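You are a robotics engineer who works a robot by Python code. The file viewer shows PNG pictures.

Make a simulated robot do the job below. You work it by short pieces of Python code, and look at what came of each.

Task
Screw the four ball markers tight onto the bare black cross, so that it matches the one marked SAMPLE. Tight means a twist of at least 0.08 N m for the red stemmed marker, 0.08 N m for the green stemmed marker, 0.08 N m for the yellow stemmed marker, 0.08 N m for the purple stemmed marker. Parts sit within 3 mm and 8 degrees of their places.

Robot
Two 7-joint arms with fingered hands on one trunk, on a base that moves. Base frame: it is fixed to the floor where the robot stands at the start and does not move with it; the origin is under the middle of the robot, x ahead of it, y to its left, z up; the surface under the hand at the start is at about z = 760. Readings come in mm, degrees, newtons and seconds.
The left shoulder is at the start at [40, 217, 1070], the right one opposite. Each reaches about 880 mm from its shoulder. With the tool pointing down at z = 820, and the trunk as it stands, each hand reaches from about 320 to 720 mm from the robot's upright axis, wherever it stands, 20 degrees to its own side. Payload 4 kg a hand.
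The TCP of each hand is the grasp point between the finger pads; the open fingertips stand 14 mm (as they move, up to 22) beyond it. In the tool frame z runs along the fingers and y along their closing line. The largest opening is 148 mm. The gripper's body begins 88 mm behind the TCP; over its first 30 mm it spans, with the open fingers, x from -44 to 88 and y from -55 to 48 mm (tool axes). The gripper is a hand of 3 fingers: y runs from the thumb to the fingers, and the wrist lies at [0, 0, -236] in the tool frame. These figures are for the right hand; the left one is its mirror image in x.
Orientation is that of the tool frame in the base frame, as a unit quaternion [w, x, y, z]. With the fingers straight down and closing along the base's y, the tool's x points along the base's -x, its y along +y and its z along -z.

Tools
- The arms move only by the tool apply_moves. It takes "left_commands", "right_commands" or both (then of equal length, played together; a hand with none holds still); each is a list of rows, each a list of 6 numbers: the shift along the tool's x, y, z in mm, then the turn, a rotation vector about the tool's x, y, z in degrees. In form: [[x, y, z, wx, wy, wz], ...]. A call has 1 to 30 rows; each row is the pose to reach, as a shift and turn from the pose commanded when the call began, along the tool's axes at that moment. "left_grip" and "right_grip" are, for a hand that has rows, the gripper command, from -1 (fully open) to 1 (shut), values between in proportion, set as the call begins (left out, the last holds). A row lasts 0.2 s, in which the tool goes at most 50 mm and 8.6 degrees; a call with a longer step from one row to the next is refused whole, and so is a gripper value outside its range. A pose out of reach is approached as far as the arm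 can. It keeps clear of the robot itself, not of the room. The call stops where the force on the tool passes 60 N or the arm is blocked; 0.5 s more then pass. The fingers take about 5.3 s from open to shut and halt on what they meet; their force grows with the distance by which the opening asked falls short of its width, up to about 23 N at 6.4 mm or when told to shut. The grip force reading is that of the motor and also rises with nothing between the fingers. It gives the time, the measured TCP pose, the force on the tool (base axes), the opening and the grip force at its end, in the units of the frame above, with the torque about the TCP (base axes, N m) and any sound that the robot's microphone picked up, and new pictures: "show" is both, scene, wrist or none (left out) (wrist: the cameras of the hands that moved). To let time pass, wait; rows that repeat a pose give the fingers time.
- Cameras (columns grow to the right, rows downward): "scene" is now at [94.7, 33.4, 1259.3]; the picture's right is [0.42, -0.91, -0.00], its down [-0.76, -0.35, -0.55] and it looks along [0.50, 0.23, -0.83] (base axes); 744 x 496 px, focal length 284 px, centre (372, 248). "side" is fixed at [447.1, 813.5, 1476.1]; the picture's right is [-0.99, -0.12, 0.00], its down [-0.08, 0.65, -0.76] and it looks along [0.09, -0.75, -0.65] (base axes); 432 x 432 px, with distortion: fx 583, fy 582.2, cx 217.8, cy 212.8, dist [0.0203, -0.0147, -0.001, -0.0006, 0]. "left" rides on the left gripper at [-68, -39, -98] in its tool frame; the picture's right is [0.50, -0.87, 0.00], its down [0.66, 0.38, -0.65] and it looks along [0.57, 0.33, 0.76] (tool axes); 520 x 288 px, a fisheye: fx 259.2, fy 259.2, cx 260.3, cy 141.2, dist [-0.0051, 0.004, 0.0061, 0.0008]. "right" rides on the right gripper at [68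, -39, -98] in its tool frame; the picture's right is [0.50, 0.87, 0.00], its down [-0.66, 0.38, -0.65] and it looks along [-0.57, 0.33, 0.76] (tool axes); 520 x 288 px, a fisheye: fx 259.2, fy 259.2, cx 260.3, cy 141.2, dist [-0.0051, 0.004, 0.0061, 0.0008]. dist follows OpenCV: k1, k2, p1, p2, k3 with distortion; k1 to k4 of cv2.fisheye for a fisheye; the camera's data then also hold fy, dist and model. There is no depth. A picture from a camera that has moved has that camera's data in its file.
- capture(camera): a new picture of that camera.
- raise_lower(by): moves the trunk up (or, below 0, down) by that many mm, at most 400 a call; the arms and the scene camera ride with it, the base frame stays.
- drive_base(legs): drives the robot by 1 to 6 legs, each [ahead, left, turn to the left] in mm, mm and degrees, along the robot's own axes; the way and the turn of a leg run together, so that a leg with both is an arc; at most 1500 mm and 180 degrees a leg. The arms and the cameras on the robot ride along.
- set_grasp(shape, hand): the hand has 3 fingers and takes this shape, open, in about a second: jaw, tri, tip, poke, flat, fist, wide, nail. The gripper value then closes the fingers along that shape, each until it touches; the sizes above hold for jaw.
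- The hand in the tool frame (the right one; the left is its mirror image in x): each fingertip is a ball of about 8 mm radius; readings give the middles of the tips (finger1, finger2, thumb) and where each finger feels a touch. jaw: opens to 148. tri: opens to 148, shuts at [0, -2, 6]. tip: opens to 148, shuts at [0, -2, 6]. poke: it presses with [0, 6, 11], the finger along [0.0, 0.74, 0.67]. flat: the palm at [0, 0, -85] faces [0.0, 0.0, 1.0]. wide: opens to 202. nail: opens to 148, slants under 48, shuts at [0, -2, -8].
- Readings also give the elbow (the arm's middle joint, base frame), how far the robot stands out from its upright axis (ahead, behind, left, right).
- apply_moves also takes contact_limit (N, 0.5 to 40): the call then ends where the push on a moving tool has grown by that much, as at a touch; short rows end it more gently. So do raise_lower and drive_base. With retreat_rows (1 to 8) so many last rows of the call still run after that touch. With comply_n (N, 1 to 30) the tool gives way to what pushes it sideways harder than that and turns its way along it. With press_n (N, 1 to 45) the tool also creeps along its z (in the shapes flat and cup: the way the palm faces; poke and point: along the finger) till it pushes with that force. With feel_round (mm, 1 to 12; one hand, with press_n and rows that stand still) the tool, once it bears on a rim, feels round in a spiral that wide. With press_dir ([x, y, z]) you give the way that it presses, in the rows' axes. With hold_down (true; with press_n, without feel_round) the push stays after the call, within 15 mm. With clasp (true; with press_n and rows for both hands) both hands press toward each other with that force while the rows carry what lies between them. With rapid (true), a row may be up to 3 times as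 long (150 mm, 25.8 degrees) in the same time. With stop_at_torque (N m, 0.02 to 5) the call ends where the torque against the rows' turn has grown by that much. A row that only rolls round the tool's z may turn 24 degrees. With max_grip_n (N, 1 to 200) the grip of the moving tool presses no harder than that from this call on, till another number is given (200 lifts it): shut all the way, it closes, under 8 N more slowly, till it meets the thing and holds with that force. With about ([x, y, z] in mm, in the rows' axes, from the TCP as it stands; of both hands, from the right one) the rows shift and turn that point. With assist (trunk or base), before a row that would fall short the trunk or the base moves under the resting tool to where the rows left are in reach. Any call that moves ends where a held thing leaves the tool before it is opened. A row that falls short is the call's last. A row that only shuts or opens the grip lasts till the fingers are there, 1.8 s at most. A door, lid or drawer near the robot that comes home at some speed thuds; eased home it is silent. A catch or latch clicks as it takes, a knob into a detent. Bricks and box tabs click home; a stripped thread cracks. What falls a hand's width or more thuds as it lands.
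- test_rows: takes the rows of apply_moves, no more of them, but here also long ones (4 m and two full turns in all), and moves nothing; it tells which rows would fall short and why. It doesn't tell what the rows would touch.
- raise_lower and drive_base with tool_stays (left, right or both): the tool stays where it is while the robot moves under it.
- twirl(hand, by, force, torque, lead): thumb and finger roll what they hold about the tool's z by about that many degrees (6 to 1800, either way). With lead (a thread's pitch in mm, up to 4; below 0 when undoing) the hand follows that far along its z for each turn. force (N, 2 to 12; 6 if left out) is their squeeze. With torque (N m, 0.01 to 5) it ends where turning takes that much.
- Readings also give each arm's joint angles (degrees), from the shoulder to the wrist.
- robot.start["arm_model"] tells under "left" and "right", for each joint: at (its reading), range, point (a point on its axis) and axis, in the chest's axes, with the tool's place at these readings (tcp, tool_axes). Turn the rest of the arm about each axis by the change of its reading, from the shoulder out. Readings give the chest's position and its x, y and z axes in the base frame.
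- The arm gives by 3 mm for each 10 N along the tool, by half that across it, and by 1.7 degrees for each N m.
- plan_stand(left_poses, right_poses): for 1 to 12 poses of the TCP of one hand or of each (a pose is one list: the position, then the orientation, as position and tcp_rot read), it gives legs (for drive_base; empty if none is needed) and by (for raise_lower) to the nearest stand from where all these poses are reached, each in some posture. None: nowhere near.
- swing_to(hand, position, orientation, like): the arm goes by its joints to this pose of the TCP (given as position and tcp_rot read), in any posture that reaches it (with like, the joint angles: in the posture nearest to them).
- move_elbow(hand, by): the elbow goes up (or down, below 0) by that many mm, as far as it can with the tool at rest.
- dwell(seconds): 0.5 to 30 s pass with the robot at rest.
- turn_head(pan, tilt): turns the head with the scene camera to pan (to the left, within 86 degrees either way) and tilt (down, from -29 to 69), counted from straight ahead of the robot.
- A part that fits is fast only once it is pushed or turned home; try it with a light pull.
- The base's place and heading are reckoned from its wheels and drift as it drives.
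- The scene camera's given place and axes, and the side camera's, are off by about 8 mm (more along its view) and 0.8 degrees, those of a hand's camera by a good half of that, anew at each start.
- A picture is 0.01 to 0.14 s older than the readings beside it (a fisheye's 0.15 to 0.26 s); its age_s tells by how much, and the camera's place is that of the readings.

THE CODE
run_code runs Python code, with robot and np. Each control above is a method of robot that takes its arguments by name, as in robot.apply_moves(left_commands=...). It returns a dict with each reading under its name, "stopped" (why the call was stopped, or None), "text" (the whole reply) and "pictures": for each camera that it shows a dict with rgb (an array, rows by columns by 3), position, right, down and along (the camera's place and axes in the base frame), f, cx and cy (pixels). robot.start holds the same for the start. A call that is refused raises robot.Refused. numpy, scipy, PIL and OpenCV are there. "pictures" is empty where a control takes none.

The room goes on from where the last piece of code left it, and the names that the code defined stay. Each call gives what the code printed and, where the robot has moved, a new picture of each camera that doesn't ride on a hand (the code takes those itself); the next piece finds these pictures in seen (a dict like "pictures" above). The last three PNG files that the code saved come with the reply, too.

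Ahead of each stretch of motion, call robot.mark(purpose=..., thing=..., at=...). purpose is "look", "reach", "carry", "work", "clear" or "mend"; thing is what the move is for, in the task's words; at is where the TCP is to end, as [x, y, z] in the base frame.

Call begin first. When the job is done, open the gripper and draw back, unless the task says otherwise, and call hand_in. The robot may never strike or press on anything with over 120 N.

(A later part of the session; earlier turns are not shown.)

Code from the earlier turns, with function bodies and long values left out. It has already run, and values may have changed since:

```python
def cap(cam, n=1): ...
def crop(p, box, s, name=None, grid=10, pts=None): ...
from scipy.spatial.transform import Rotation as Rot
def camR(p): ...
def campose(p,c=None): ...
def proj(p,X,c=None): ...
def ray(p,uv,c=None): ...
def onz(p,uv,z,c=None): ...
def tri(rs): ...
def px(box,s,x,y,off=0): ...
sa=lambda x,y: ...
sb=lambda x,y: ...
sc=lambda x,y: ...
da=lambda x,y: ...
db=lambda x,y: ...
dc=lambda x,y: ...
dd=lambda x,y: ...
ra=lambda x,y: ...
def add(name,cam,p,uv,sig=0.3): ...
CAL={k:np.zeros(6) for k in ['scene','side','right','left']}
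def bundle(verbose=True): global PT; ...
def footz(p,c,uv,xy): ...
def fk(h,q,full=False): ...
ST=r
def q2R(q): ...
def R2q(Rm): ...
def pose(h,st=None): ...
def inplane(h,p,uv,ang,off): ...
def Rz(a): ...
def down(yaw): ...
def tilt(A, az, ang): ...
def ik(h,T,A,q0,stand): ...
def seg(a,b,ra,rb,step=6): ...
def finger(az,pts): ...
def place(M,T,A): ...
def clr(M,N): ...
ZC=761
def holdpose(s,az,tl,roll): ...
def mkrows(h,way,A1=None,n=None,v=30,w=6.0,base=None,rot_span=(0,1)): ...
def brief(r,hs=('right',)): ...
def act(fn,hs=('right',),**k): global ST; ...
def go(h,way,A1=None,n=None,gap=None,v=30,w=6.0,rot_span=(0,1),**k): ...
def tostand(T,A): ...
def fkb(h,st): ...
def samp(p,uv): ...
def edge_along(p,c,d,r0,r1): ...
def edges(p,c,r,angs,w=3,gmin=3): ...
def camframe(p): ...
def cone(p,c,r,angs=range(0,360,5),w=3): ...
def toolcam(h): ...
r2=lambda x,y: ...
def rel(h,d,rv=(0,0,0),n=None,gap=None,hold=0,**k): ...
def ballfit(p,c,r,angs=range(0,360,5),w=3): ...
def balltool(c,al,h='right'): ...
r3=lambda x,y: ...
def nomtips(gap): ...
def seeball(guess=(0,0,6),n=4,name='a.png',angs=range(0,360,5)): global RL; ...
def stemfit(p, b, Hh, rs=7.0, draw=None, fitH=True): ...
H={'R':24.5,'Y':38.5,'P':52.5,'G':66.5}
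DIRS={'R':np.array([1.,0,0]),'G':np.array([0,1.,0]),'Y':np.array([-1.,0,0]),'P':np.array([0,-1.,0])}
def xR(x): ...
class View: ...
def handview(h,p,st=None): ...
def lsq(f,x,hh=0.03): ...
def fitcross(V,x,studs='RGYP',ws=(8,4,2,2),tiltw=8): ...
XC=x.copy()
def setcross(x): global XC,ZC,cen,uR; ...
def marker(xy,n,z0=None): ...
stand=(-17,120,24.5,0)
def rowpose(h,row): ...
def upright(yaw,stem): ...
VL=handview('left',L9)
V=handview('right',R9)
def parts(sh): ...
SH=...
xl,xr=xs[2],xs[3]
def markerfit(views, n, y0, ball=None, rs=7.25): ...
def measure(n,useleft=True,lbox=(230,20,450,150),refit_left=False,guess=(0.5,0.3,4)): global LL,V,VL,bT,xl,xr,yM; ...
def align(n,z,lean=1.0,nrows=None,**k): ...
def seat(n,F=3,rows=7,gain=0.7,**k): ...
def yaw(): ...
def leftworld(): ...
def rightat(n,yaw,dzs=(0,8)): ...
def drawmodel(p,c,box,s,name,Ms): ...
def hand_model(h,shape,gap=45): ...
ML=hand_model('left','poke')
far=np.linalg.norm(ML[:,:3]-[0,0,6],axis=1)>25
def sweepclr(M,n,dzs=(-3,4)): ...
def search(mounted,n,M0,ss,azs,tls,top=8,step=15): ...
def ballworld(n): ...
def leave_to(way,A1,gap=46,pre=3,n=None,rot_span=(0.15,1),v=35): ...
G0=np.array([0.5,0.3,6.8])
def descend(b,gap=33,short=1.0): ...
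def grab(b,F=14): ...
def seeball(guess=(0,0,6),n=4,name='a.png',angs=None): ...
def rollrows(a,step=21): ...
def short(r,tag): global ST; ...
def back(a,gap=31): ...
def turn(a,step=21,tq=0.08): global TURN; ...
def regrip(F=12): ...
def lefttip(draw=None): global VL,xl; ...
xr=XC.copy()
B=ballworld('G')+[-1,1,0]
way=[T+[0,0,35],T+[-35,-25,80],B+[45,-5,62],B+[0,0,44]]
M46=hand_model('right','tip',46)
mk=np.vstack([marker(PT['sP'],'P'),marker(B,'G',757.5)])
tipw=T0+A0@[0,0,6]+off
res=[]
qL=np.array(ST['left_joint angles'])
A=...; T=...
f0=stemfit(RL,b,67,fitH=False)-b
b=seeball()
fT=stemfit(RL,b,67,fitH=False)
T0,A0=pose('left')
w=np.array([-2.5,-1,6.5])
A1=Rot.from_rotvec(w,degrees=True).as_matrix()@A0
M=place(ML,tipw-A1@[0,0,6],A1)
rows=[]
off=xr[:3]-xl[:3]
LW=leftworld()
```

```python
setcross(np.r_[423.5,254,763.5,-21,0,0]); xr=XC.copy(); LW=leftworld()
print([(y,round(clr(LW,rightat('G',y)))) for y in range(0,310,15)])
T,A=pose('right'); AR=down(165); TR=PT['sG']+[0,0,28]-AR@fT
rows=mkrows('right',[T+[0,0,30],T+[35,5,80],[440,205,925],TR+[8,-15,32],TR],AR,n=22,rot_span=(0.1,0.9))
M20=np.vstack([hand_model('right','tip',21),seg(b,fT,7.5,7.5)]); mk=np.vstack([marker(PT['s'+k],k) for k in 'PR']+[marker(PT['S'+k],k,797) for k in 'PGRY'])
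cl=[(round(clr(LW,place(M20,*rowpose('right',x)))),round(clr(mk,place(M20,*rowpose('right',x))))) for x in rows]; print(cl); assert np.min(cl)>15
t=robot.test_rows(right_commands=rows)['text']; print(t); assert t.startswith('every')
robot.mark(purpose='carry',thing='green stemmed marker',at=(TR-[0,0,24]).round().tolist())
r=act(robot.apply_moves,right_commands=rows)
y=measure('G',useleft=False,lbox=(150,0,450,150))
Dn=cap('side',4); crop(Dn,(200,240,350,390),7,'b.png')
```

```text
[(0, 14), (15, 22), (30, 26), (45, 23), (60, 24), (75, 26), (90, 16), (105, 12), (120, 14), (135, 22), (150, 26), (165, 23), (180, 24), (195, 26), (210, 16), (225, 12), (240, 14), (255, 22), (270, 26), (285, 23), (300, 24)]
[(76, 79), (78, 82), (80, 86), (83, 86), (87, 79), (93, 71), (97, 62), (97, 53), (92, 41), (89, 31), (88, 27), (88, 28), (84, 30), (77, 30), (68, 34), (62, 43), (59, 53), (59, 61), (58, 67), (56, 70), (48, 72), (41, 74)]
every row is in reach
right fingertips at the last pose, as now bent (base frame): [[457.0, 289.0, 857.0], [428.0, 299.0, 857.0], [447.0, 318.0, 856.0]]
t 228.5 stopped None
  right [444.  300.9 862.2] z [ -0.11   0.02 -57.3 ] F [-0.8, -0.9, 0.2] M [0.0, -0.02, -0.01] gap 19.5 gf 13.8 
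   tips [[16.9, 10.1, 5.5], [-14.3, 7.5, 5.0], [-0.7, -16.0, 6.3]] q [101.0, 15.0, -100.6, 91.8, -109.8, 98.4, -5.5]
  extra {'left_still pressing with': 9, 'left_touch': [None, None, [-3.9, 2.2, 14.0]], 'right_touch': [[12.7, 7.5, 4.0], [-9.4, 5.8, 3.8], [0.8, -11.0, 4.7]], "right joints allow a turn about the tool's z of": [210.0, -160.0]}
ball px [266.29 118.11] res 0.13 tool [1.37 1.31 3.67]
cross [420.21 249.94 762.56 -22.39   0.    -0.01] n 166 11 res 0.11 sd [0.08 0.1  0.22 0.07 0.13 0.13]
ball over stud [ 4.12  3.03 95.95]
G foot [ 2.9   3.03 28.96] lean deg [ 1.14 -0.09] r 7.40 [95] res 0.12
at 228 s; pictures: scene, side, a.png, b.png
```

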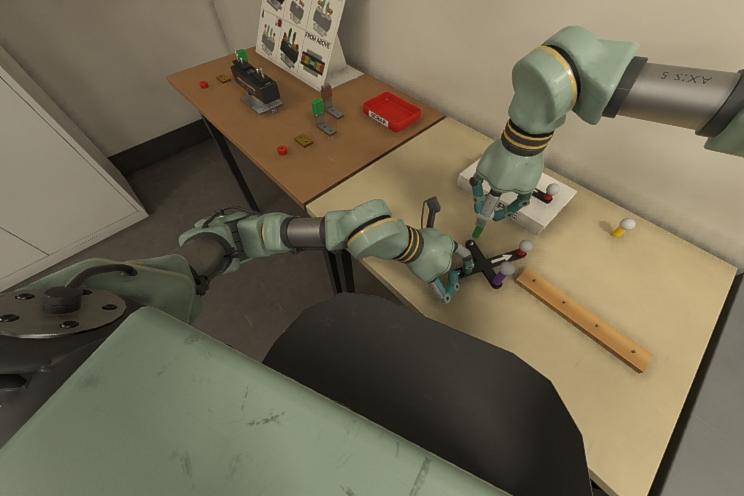

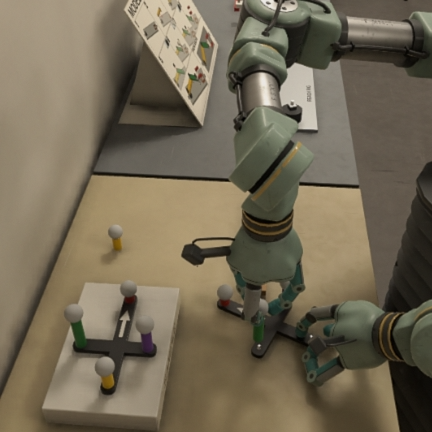

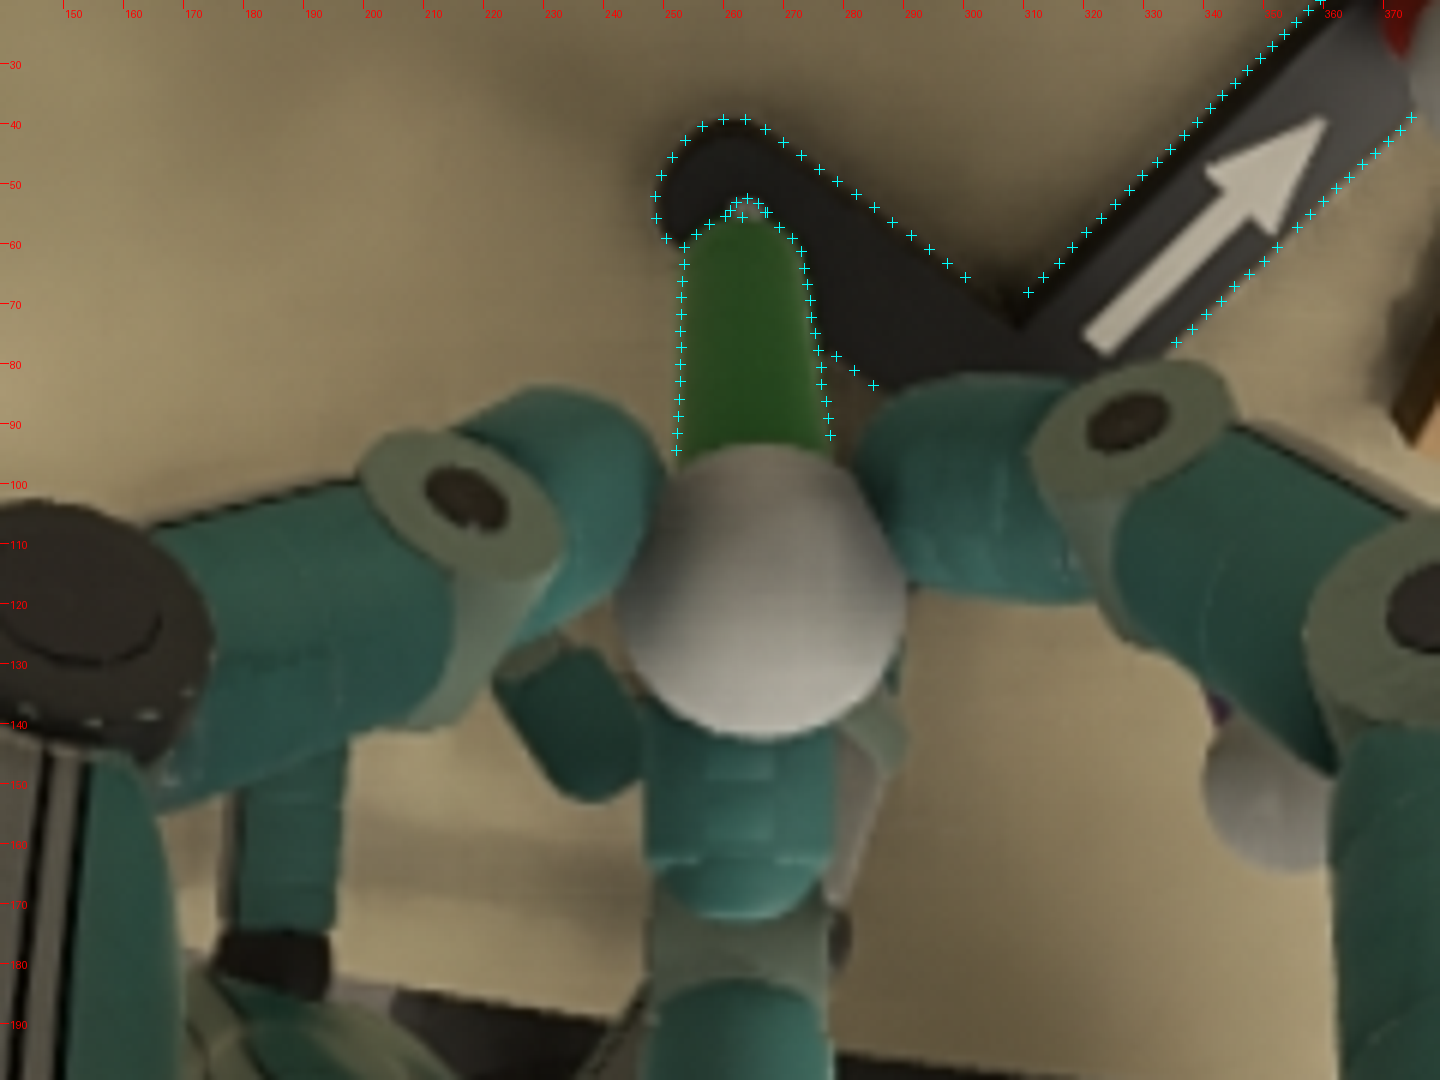

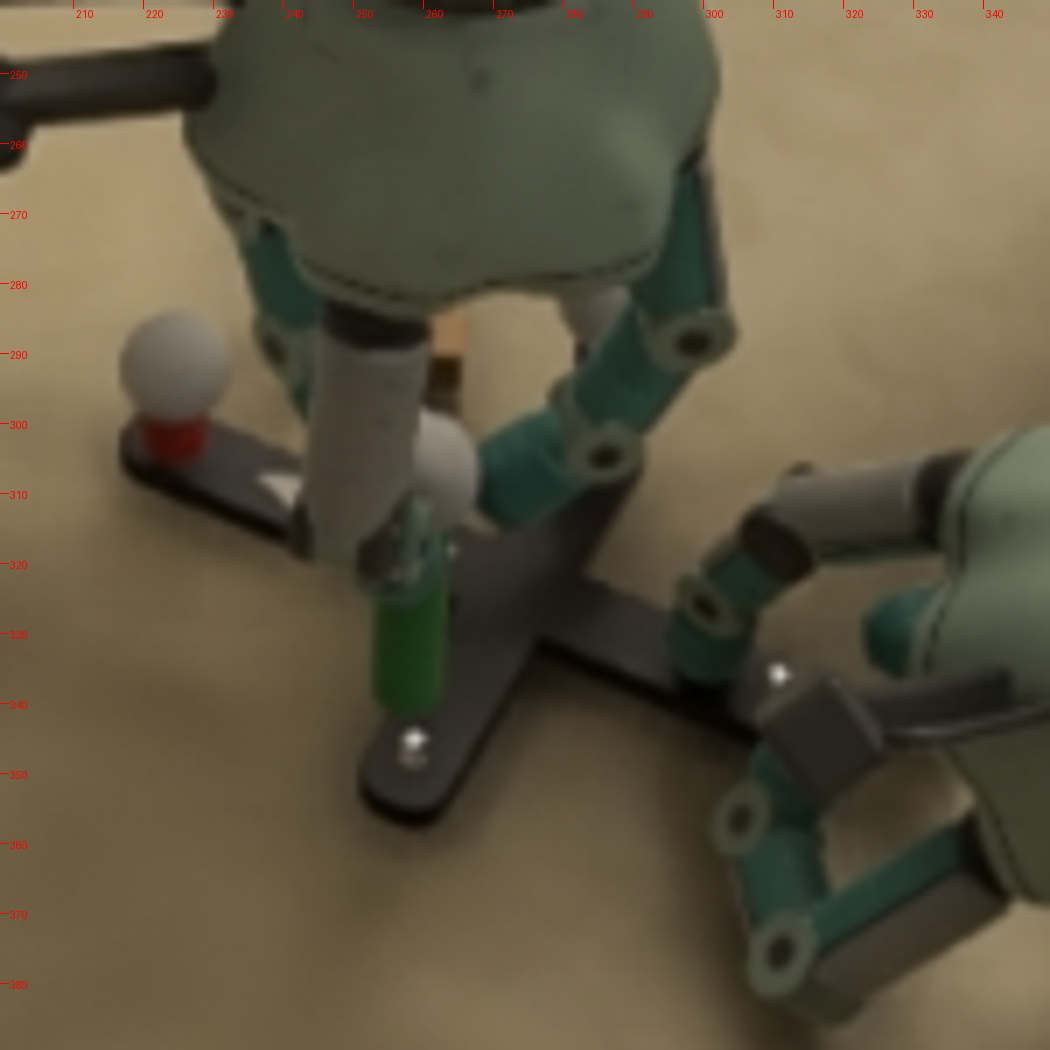

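```python
def blob(p,c,r=2.2):
    a=np.asarray(p['rgb'],float).mean(2); yy,xx=np.mgrid[:a.shape[0],:a.shape[1]]
    for i in range(4):
        m=np.hypot(xx-c[0],yy-c[1])<r; w=np.clip(a-(a[m].min()*0.6+a[m].max()*0.4),0,None)*m; c=np.array([(w*xx).sum(),(w*yy).sum()])/w.sum()
    return c
def sidecheck(p,n,studpx,zs=(2,5,8)):
    c=CAL['side']; s0=PT['s'+n]-[0,0,6]; o=studpx-proj(p,s0+[0,0,7],c); out=[]
    for z in zs:
        X=s0+xR(xr)@(yM[:3]+np.r_[yM[3:5]/H[n],1]*z); u=proj(p,X,c)+o
        us=np.arange(-8,8.01,0.25); col=samp(p,np.c_[u[0]+us,u[1]+0*us])
        g=(col[:,1]-(col[:,0]+col[:,2])/2) if n=='G' else ((col[:,0]+col[:,1])/2-1.6*col[:,2]); w=np.clip(g/g.max(),0.35,0.65)-0.35
        out.append((w*us).sum()/w.sum()*np.linalg.norm(X-p['position'])/p['f'])
    print('side: stem lies this far toward -x of the estimate',np.round(out,2)); return np.mean(out)
spx=blob(Dn,(258.6,345.1)); print(spx); e=sidecheck(Dn,'G',spx)
yM[:2]+=(xR(xr).T@[-np.clip(e,-1,1)*0.7,0,0])[:2]
r=align('G',12,0,nrows=3)
y=measure('G',useleft=False,lbox=(150,0,450,150))
Dn=cap('side',4); e=sidecheck(Dn,'G',spx); crop(Dn,(200,240,350,390),7,'b.png')
```

```text
[258.72 345.19]
side: stem lies this far toward -x of the estimate [1.51 1.54 1.6 ]
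move [-2.55  2.44 16.97] [0. 0. 0.]
t 229.4 stopped None
  right [440.1 300.8 845.4] z [ -0.1    0.13 -57.3 ] F [-1.2, -0.1, 0.6] M [0.01, -0.01, 0.02] gap 19.4 gf 14.0 
   tips [[16.9, 10.1, 5.5], [-14.3, 7.5, 5.0], [-0.7, -16.0, 6.3]] q [99.4, 15.1, -101.0, 93.1, -110.9, 97.1, -3.6]
  extra {'left_still pressing with': 9, 'left_touch': [None, None, [-2.9, 2.2, 13.8]], 'right_touch': [[12.9, 7.7, 5.1], [-8.8, 6.3, 4.3], [1.1, -11.8, 5.0]], "right joints allow a turn about the tool's z of": [200.0, -170.0]}
ball px [266.53 118.12] res 0.10 tool [1.46 1.4  3.62]
cross [421.06 251.53 760.59 -22.4   -0.05   0.05] n 177 7 res 0.11 sd [0.07 0.11 0.2  0.07 0.13 0.12]
ball over stud [ 0.42 -0.5  81.24]
G foot [-0.75  0.01 14.25] lean deg [ 1.03 -0.47] r 7.39 [95] res 0.11
side: stem lies this far toward -x of the estimate [1.25 1.21 1.17]
at 229 s; pictures: scene, side, a.png, b.png
```

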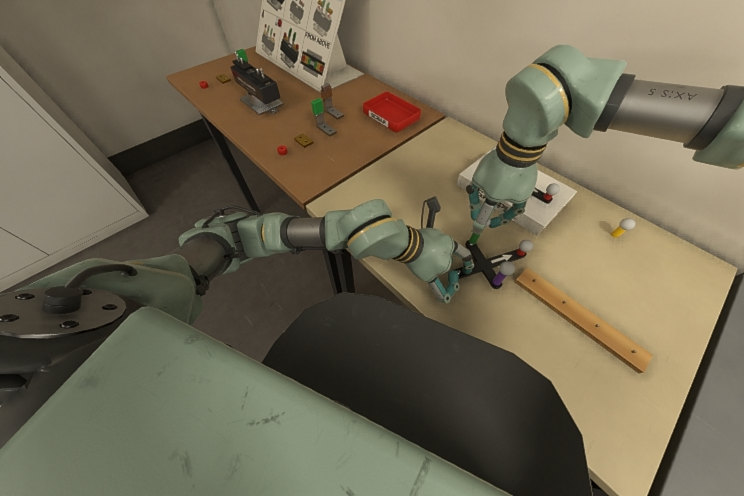

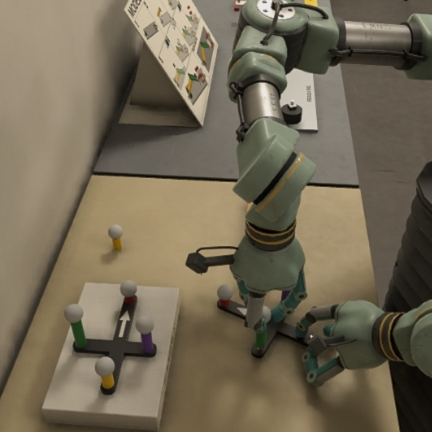

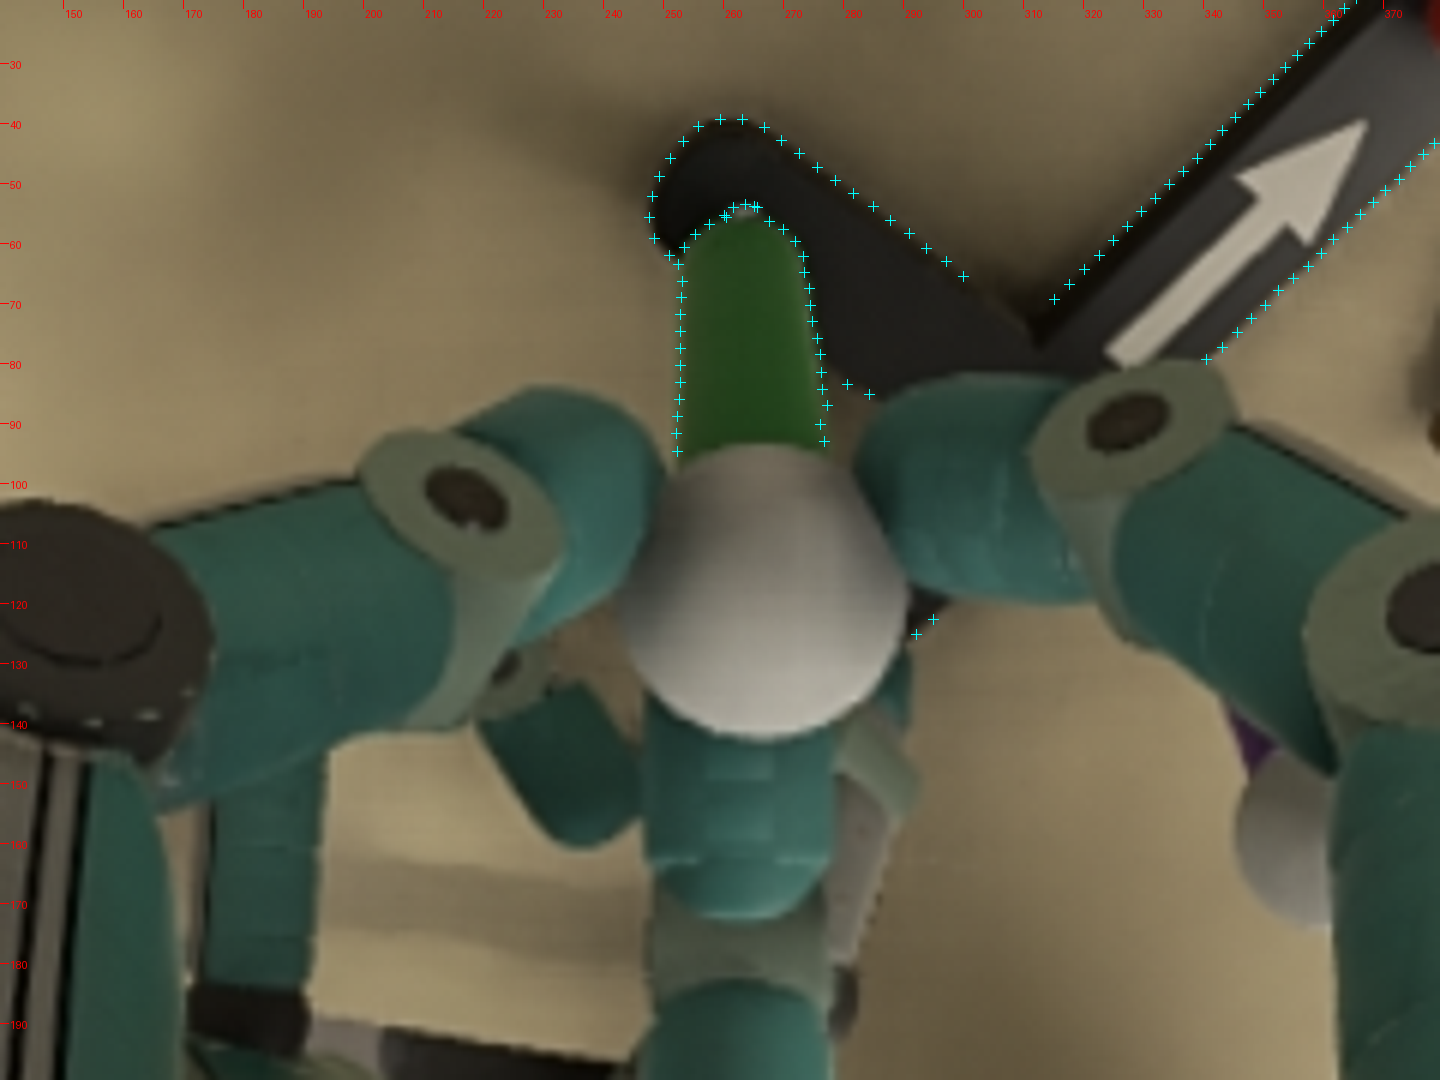

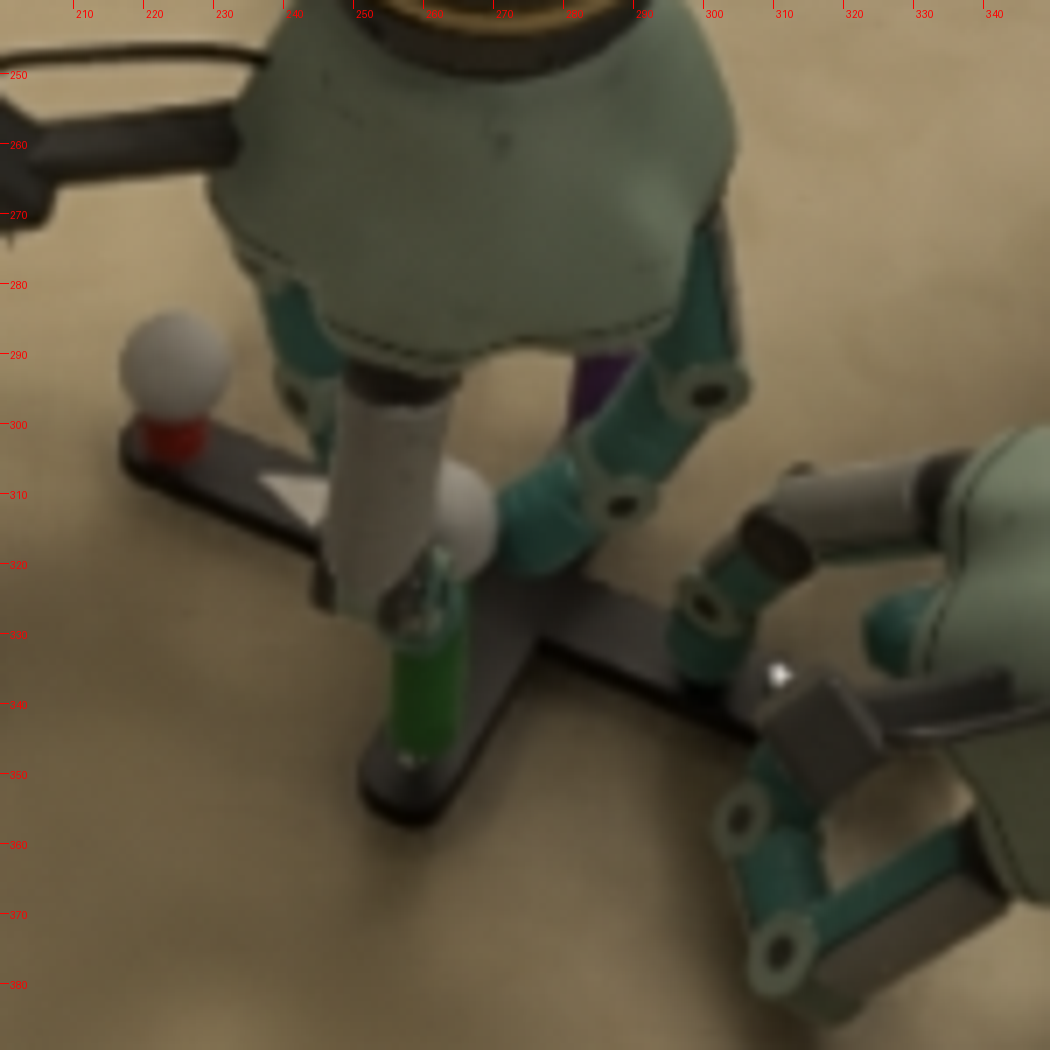

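```python
def fuse(n,e,wt=0.85):
    F=xr[:3]+xR(xr)@(DIRS[n]*SH['RGYP'.index(n)]+yM[:3]); d=F-V.t; v=F-Dn['position']; nrm=np.array([v[1],-v[0],0]); nrm/=np.linalg.norm(nrm)
    yM[:3]+=xR(xr).T@(d*wt*e/(d@nrm)); print('fused foot',yM[:3])
fuse('G',e)
r=align('G',8.5,0,nrows=2)
y=measure('G',useleft=False,lbox=(150,0,450,150))
Dn=cap('side',4); e=sidecheck(Dn,'G',spx); crop(Dn,(200,240,350,390),7,'b.png'); fuse('G',e)
```

```text
fused foot [-1.58 -0.66 11.87]
move [ 1.66 -0.44  3.37] [0. 0. 0.]
t 230.4 stopped None
  right [441.9 301.6 841.9] z [ -0.11   0.02 -57.3 ] F [0.0, -0.4, 0.9] M [0.0, 0.0, 0.01] gap 19.2 gf 13.7 
   tips [[17.2, 10.0, 6.7], [-12.1, 8.1, 5.3], [-0.7, -16.0, 6.3]] q [98.9, 15.2, -101.3, 92.7, -111.2, 96.7, -3.8]
  extra {'left_still pressing with': 9, 'left_touch': [None, None, [-3.1, 1.9, 13.3]], 'right_touch': [[13.9, 8.1, 5.4], [-9.4, 6.5, 4.1], [1.2, -11.3, 5.2]], "right joints allow a turn about the tool's z of": [200.0, -170.0]}
ball px [266.91 118.12] res 0.10 tool [1.46 1.63 3.79]
cross [420.56 252.55 763.7  -22.31  -0.03  -0.03] n 174 0 res 0.12 sd [0.08 0.11 0.21 0.07 0.13 0.12]
ball over stud [ 2.82 -0.01 74.43]
G foot [1.21 0.32 7.46] lean deg [ 1.47 -0.41] r 7.42 [96] res 0.12
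side: stem lies this far toward -x of the estimate [0.84 0.79 0.77]
fused foot [ 0.66 -0.13  5.88]
at 230 s; pictures: scene, side, a.png, b.png
```

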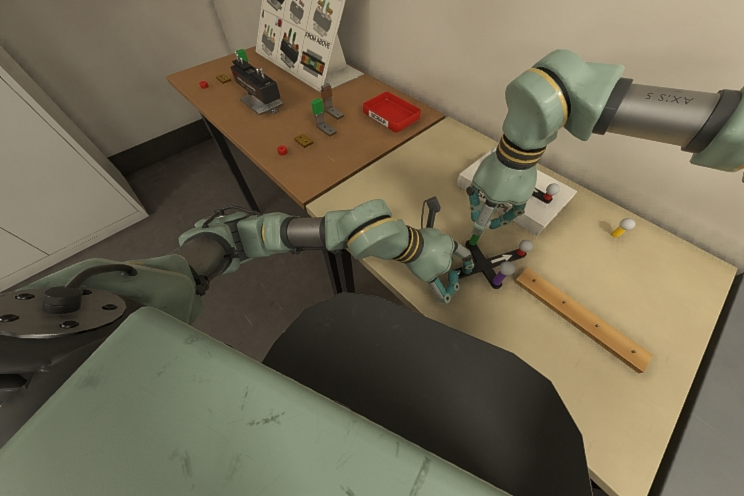

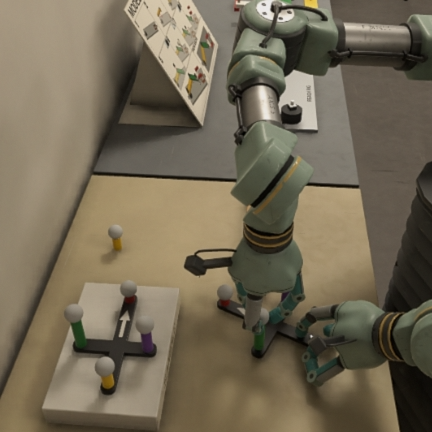

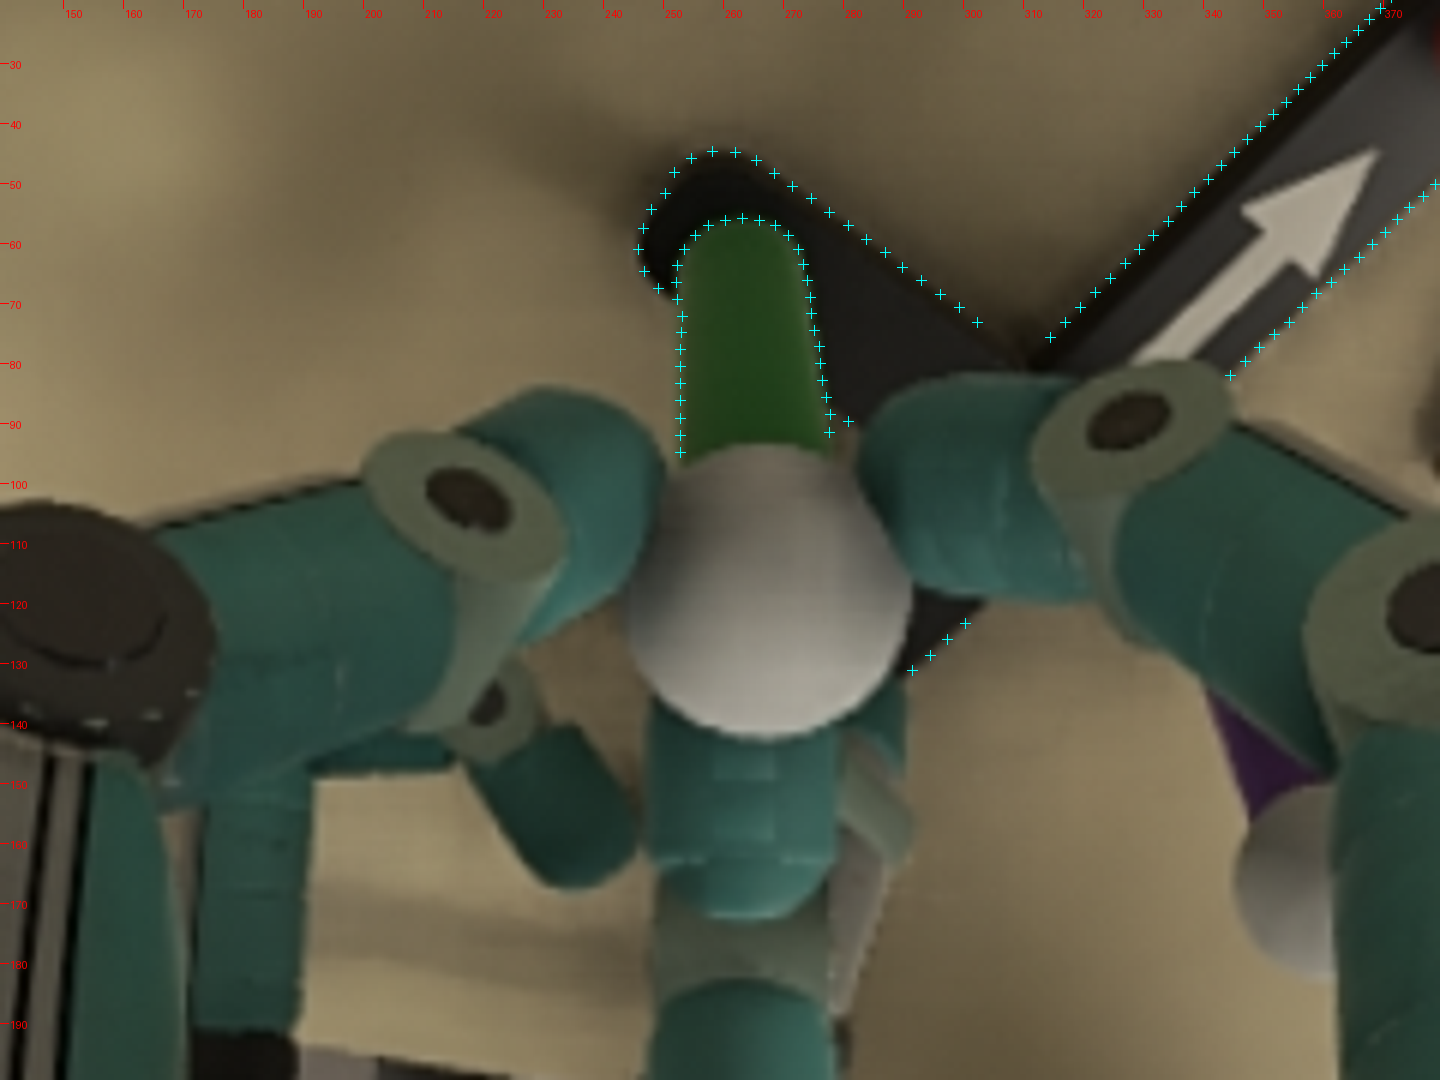

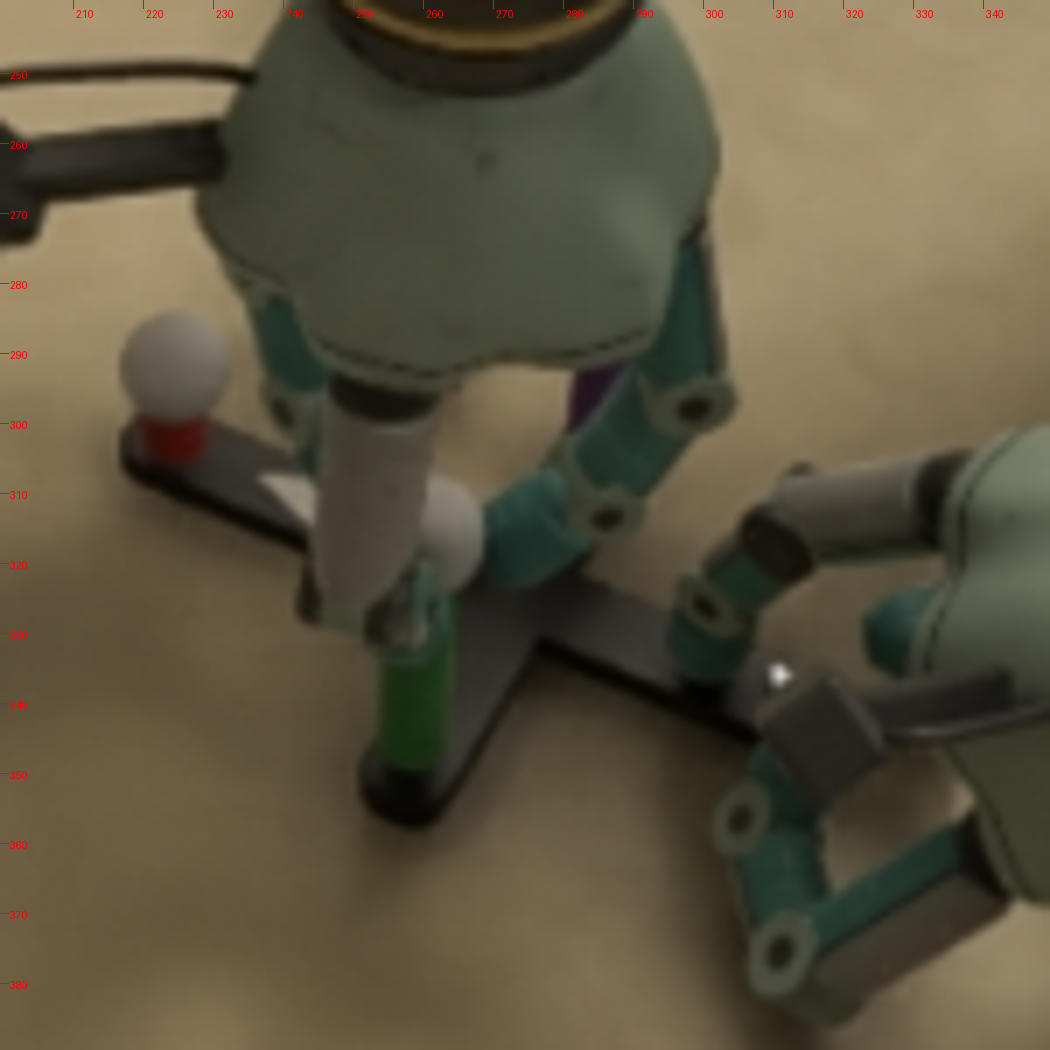

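```python
robot.mark(purpose='work',thing='green stemmed marker',at=[441,301,836])
yM[:2]=[1.0,0.5]
r=seat('G',rows=7,gain=1)
y=measure('G',useleft=False)
Dn=cap('side',4); e=sidecheck(Dn,'G',spx); crop(Dn,(200,240,350,390),7,'b.png'); fuse('G',e)
setcross(xr); lefttip(); LW=leftworld(); print(sweepclr(LW,'G'))
```

```text
t 232.4 stopped None
  right [441.8 300.2 839.8] z [  0.   -0.  -57.3] F [-0.2, -0.5, 2.8] M [-0.01, -0.02, -0.01] gap 19.2 gf 13.9 
   tips [[16.3, 9.8, 4.6], [-13.9, 7.7, 4.8], [-0.7, -16.0, 6.3]] q [98.7, 15.2, -101.4, 92.8, -111.4, 96.5, -3.6]
  extra {'left_mean force': [1.15, -1.09, 9.18], 'left_still pressing with': 9, 'left_touch': [None, None, [-3.3, 0.4, 14.0]], 'right_mean force': [-0.13, 0.16, 2.19], 'right_touch': [[11.7, 7.6, 4.9], [-8.8, 5.1, 3.7], [0.6, -11.1, 4.1]], "right joints allow a turn about the tool's z of": [200.0, -170.0]}
ball px [266.68 118.81] res 0.11 tool [0.97 1.79 3.89]
cross [421.05 250.44 764.07 -23.51  -0.02   0.  ] n 173 0 res 0.11 sd [0.07 0.11 0.19 0.07 0.13 0.11]
ball over stud [ 0.4   0.22 71.86]
G foot [0.25 0.25 4.88] lean deg [ 0.21 -0.14] r 7.47 [97] res 0.14
side: stem lies this far toward -x of the estimate [-0.62 -0.65 -0.55]
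fused foot [0.66 0.61 6.09]
(np.int64(224), array([424.41, 249.85, 764.59, -23.16,   0.22,   0.12])) left tip in cross frame [-46.66   0.07   8.21] [0.5, 0.5, 6.0] [378.3 271.2 777.1]
15.744142517385043
at 232 s; pictures: scene, side, a.png, b.png
```

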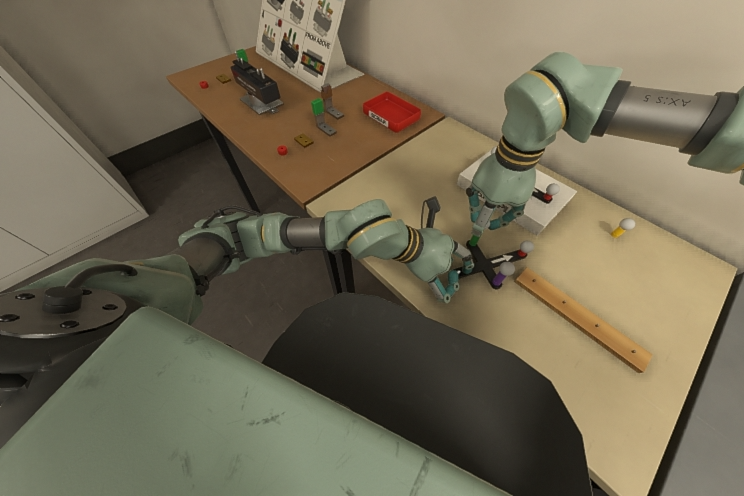

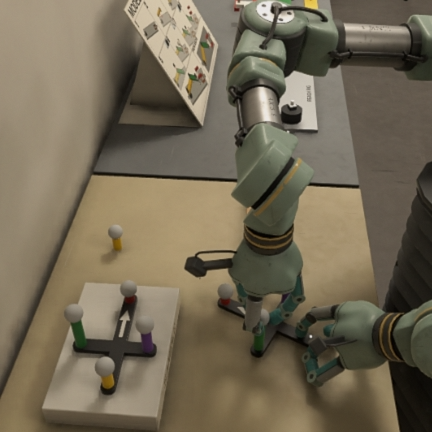

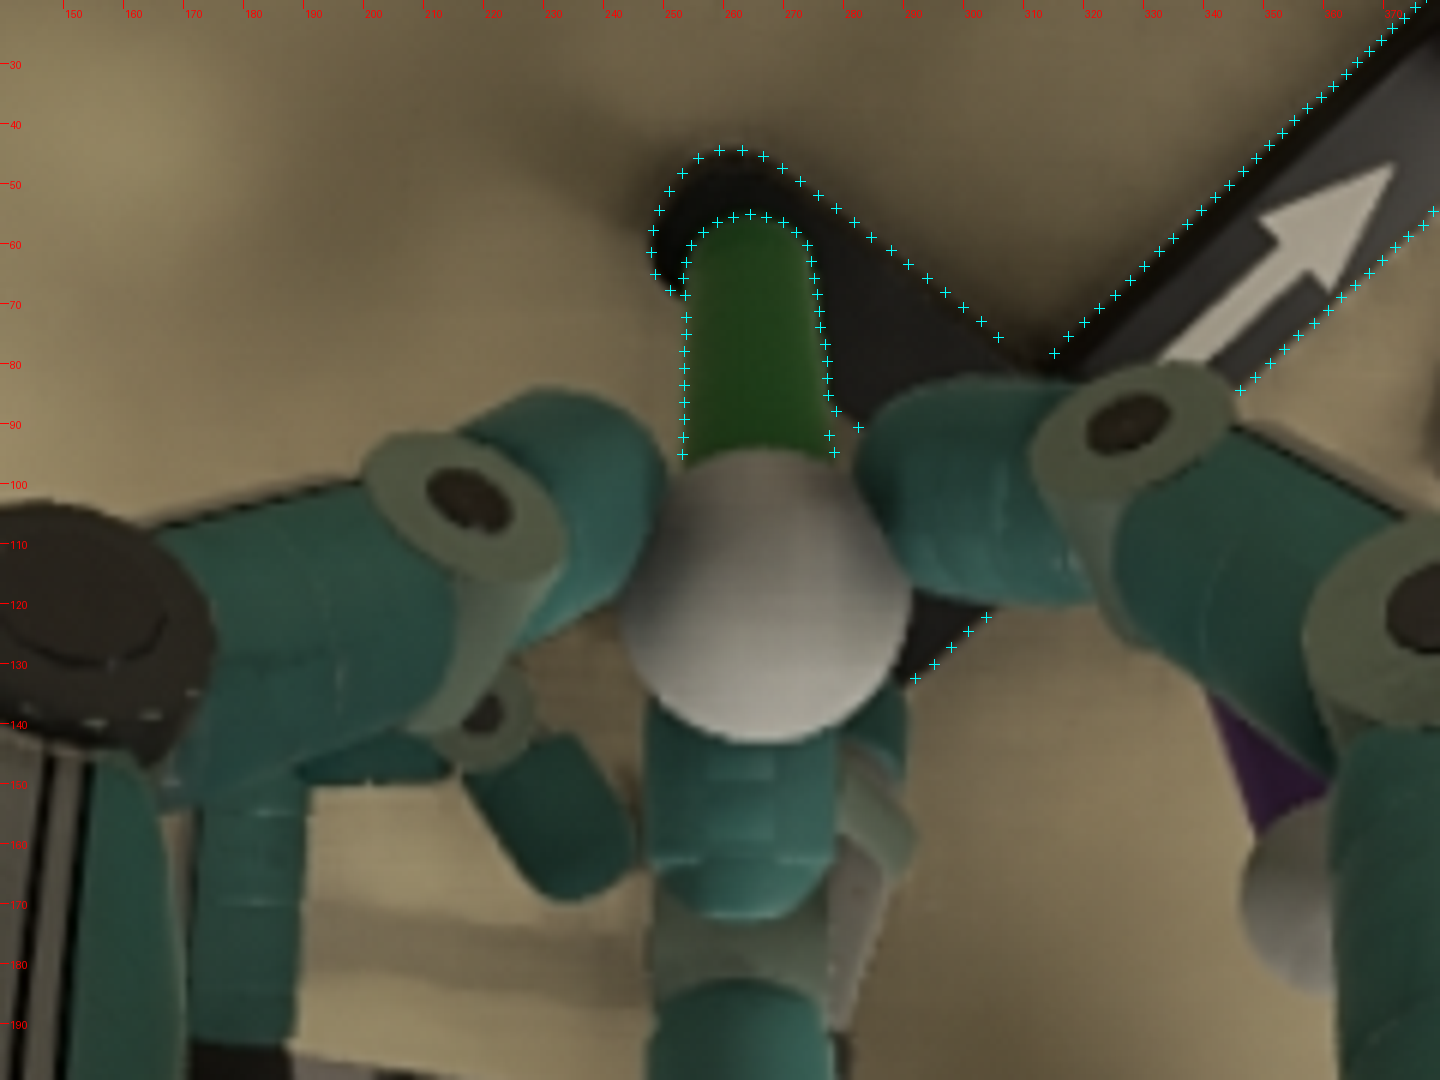

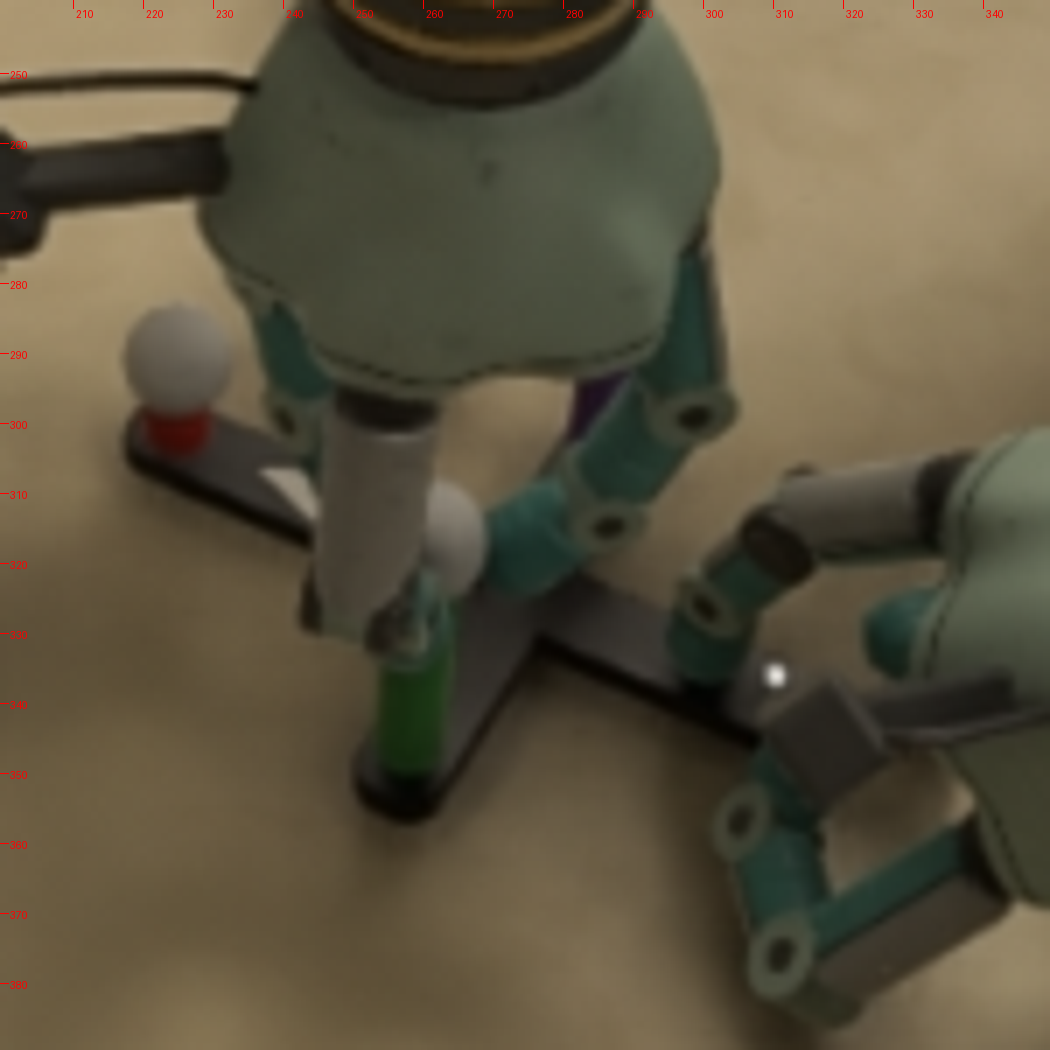

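```python
TURN=0
r=turn(130,13); y=measure('G',useleft=False)
if not r['stopped']:
    back(240,33); regrip(); r=turn(240); y=measure('G',useleft=False); lefttip()
Dn=cap('side',4); crop(Dn,(200,240,350,390),7,'b.png')
```

```text
turn t 235.2 yaw 35 [442.3, 300.9, 838.5] F [2.5, 0.3, 2.9] M [0.02, 0.0, 0.02] gap 20.6 gf 14.0 LF [-1.6, -0.8, 7.4] q7 119.8 elb z 1070.6  []
   total 130
ball px [265.36 118.76] res 0.10 tool [0.31 1.42 4.45]
cross [420.91 253.59 764.66 -23.15   0.01   0.01] n 144 0 res 0.15 sd [0.07 0.14 0.68 0.05 0.13 0.13]
ball over stud [-0.31  0.37 69.39]
G foot [-0.11  0.19  2.4 ] lean deg [-0.18  0.17] r 7.43 [97] res 0.10
back t 239.4 yaw -85 [440.2, 302.6, 837.3] F [0.9, 0.4, -1.1] M [0.01, 0.01, 0.01] gap 32.5 gf 0.1 LF [-2.6, -0.8, 9.8] q7 -110.9 elb z 1152.6  []
ball px [262.11 124.13] res 0.16 tool [-2.27  1.    2.56]
grip t 240.8 yaw -85 [440.5, 299.4, 839.4] F [-0.1, -0.3, 0.0] M [0.0, 0.03, -0.01] gap 20.9 gf 12.1 LF [-2.1, -0.6, 8.1] q7 -110.8 elb z 1152.4  []
turn t 244.0 yaw 34 [442.1, 299.7, 838.7] F [0.3, -1.3, 0.9] M [0.0, -0.02, 0.01] gap 21.2 gf 11.9 LF [-0.9, 0.7, 9.4] q7 120.7 elb z 1072.9  []
   total 370
ball px [264.07 119.51] res 0.12 tool [-0.63  1.21  4.76]
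cross [421.9  253.19 764.64 -23.26  -0.    -0.01] n 138 0 res 0.13 sd [0.07 0.14 0.67 0.05 0.13 0.13]
ball over stud [-0.49 -0.13 69.3 ]
G foot [0.01 0.09 2.31] lean deg [-0.41 -0.17] r 7.42 [98] res 0.10
(np.int64(217), array([421.61, 251.11, 765.09, -22.85,   0.29,  -0.03])) left tip in cross frame [-45.3    0.81   8.4 ] [-0.1, 0.2, 6.5] [376.1 272.2 777.8]
at 244 s; pictures: scene, side, a.png, b.png
```

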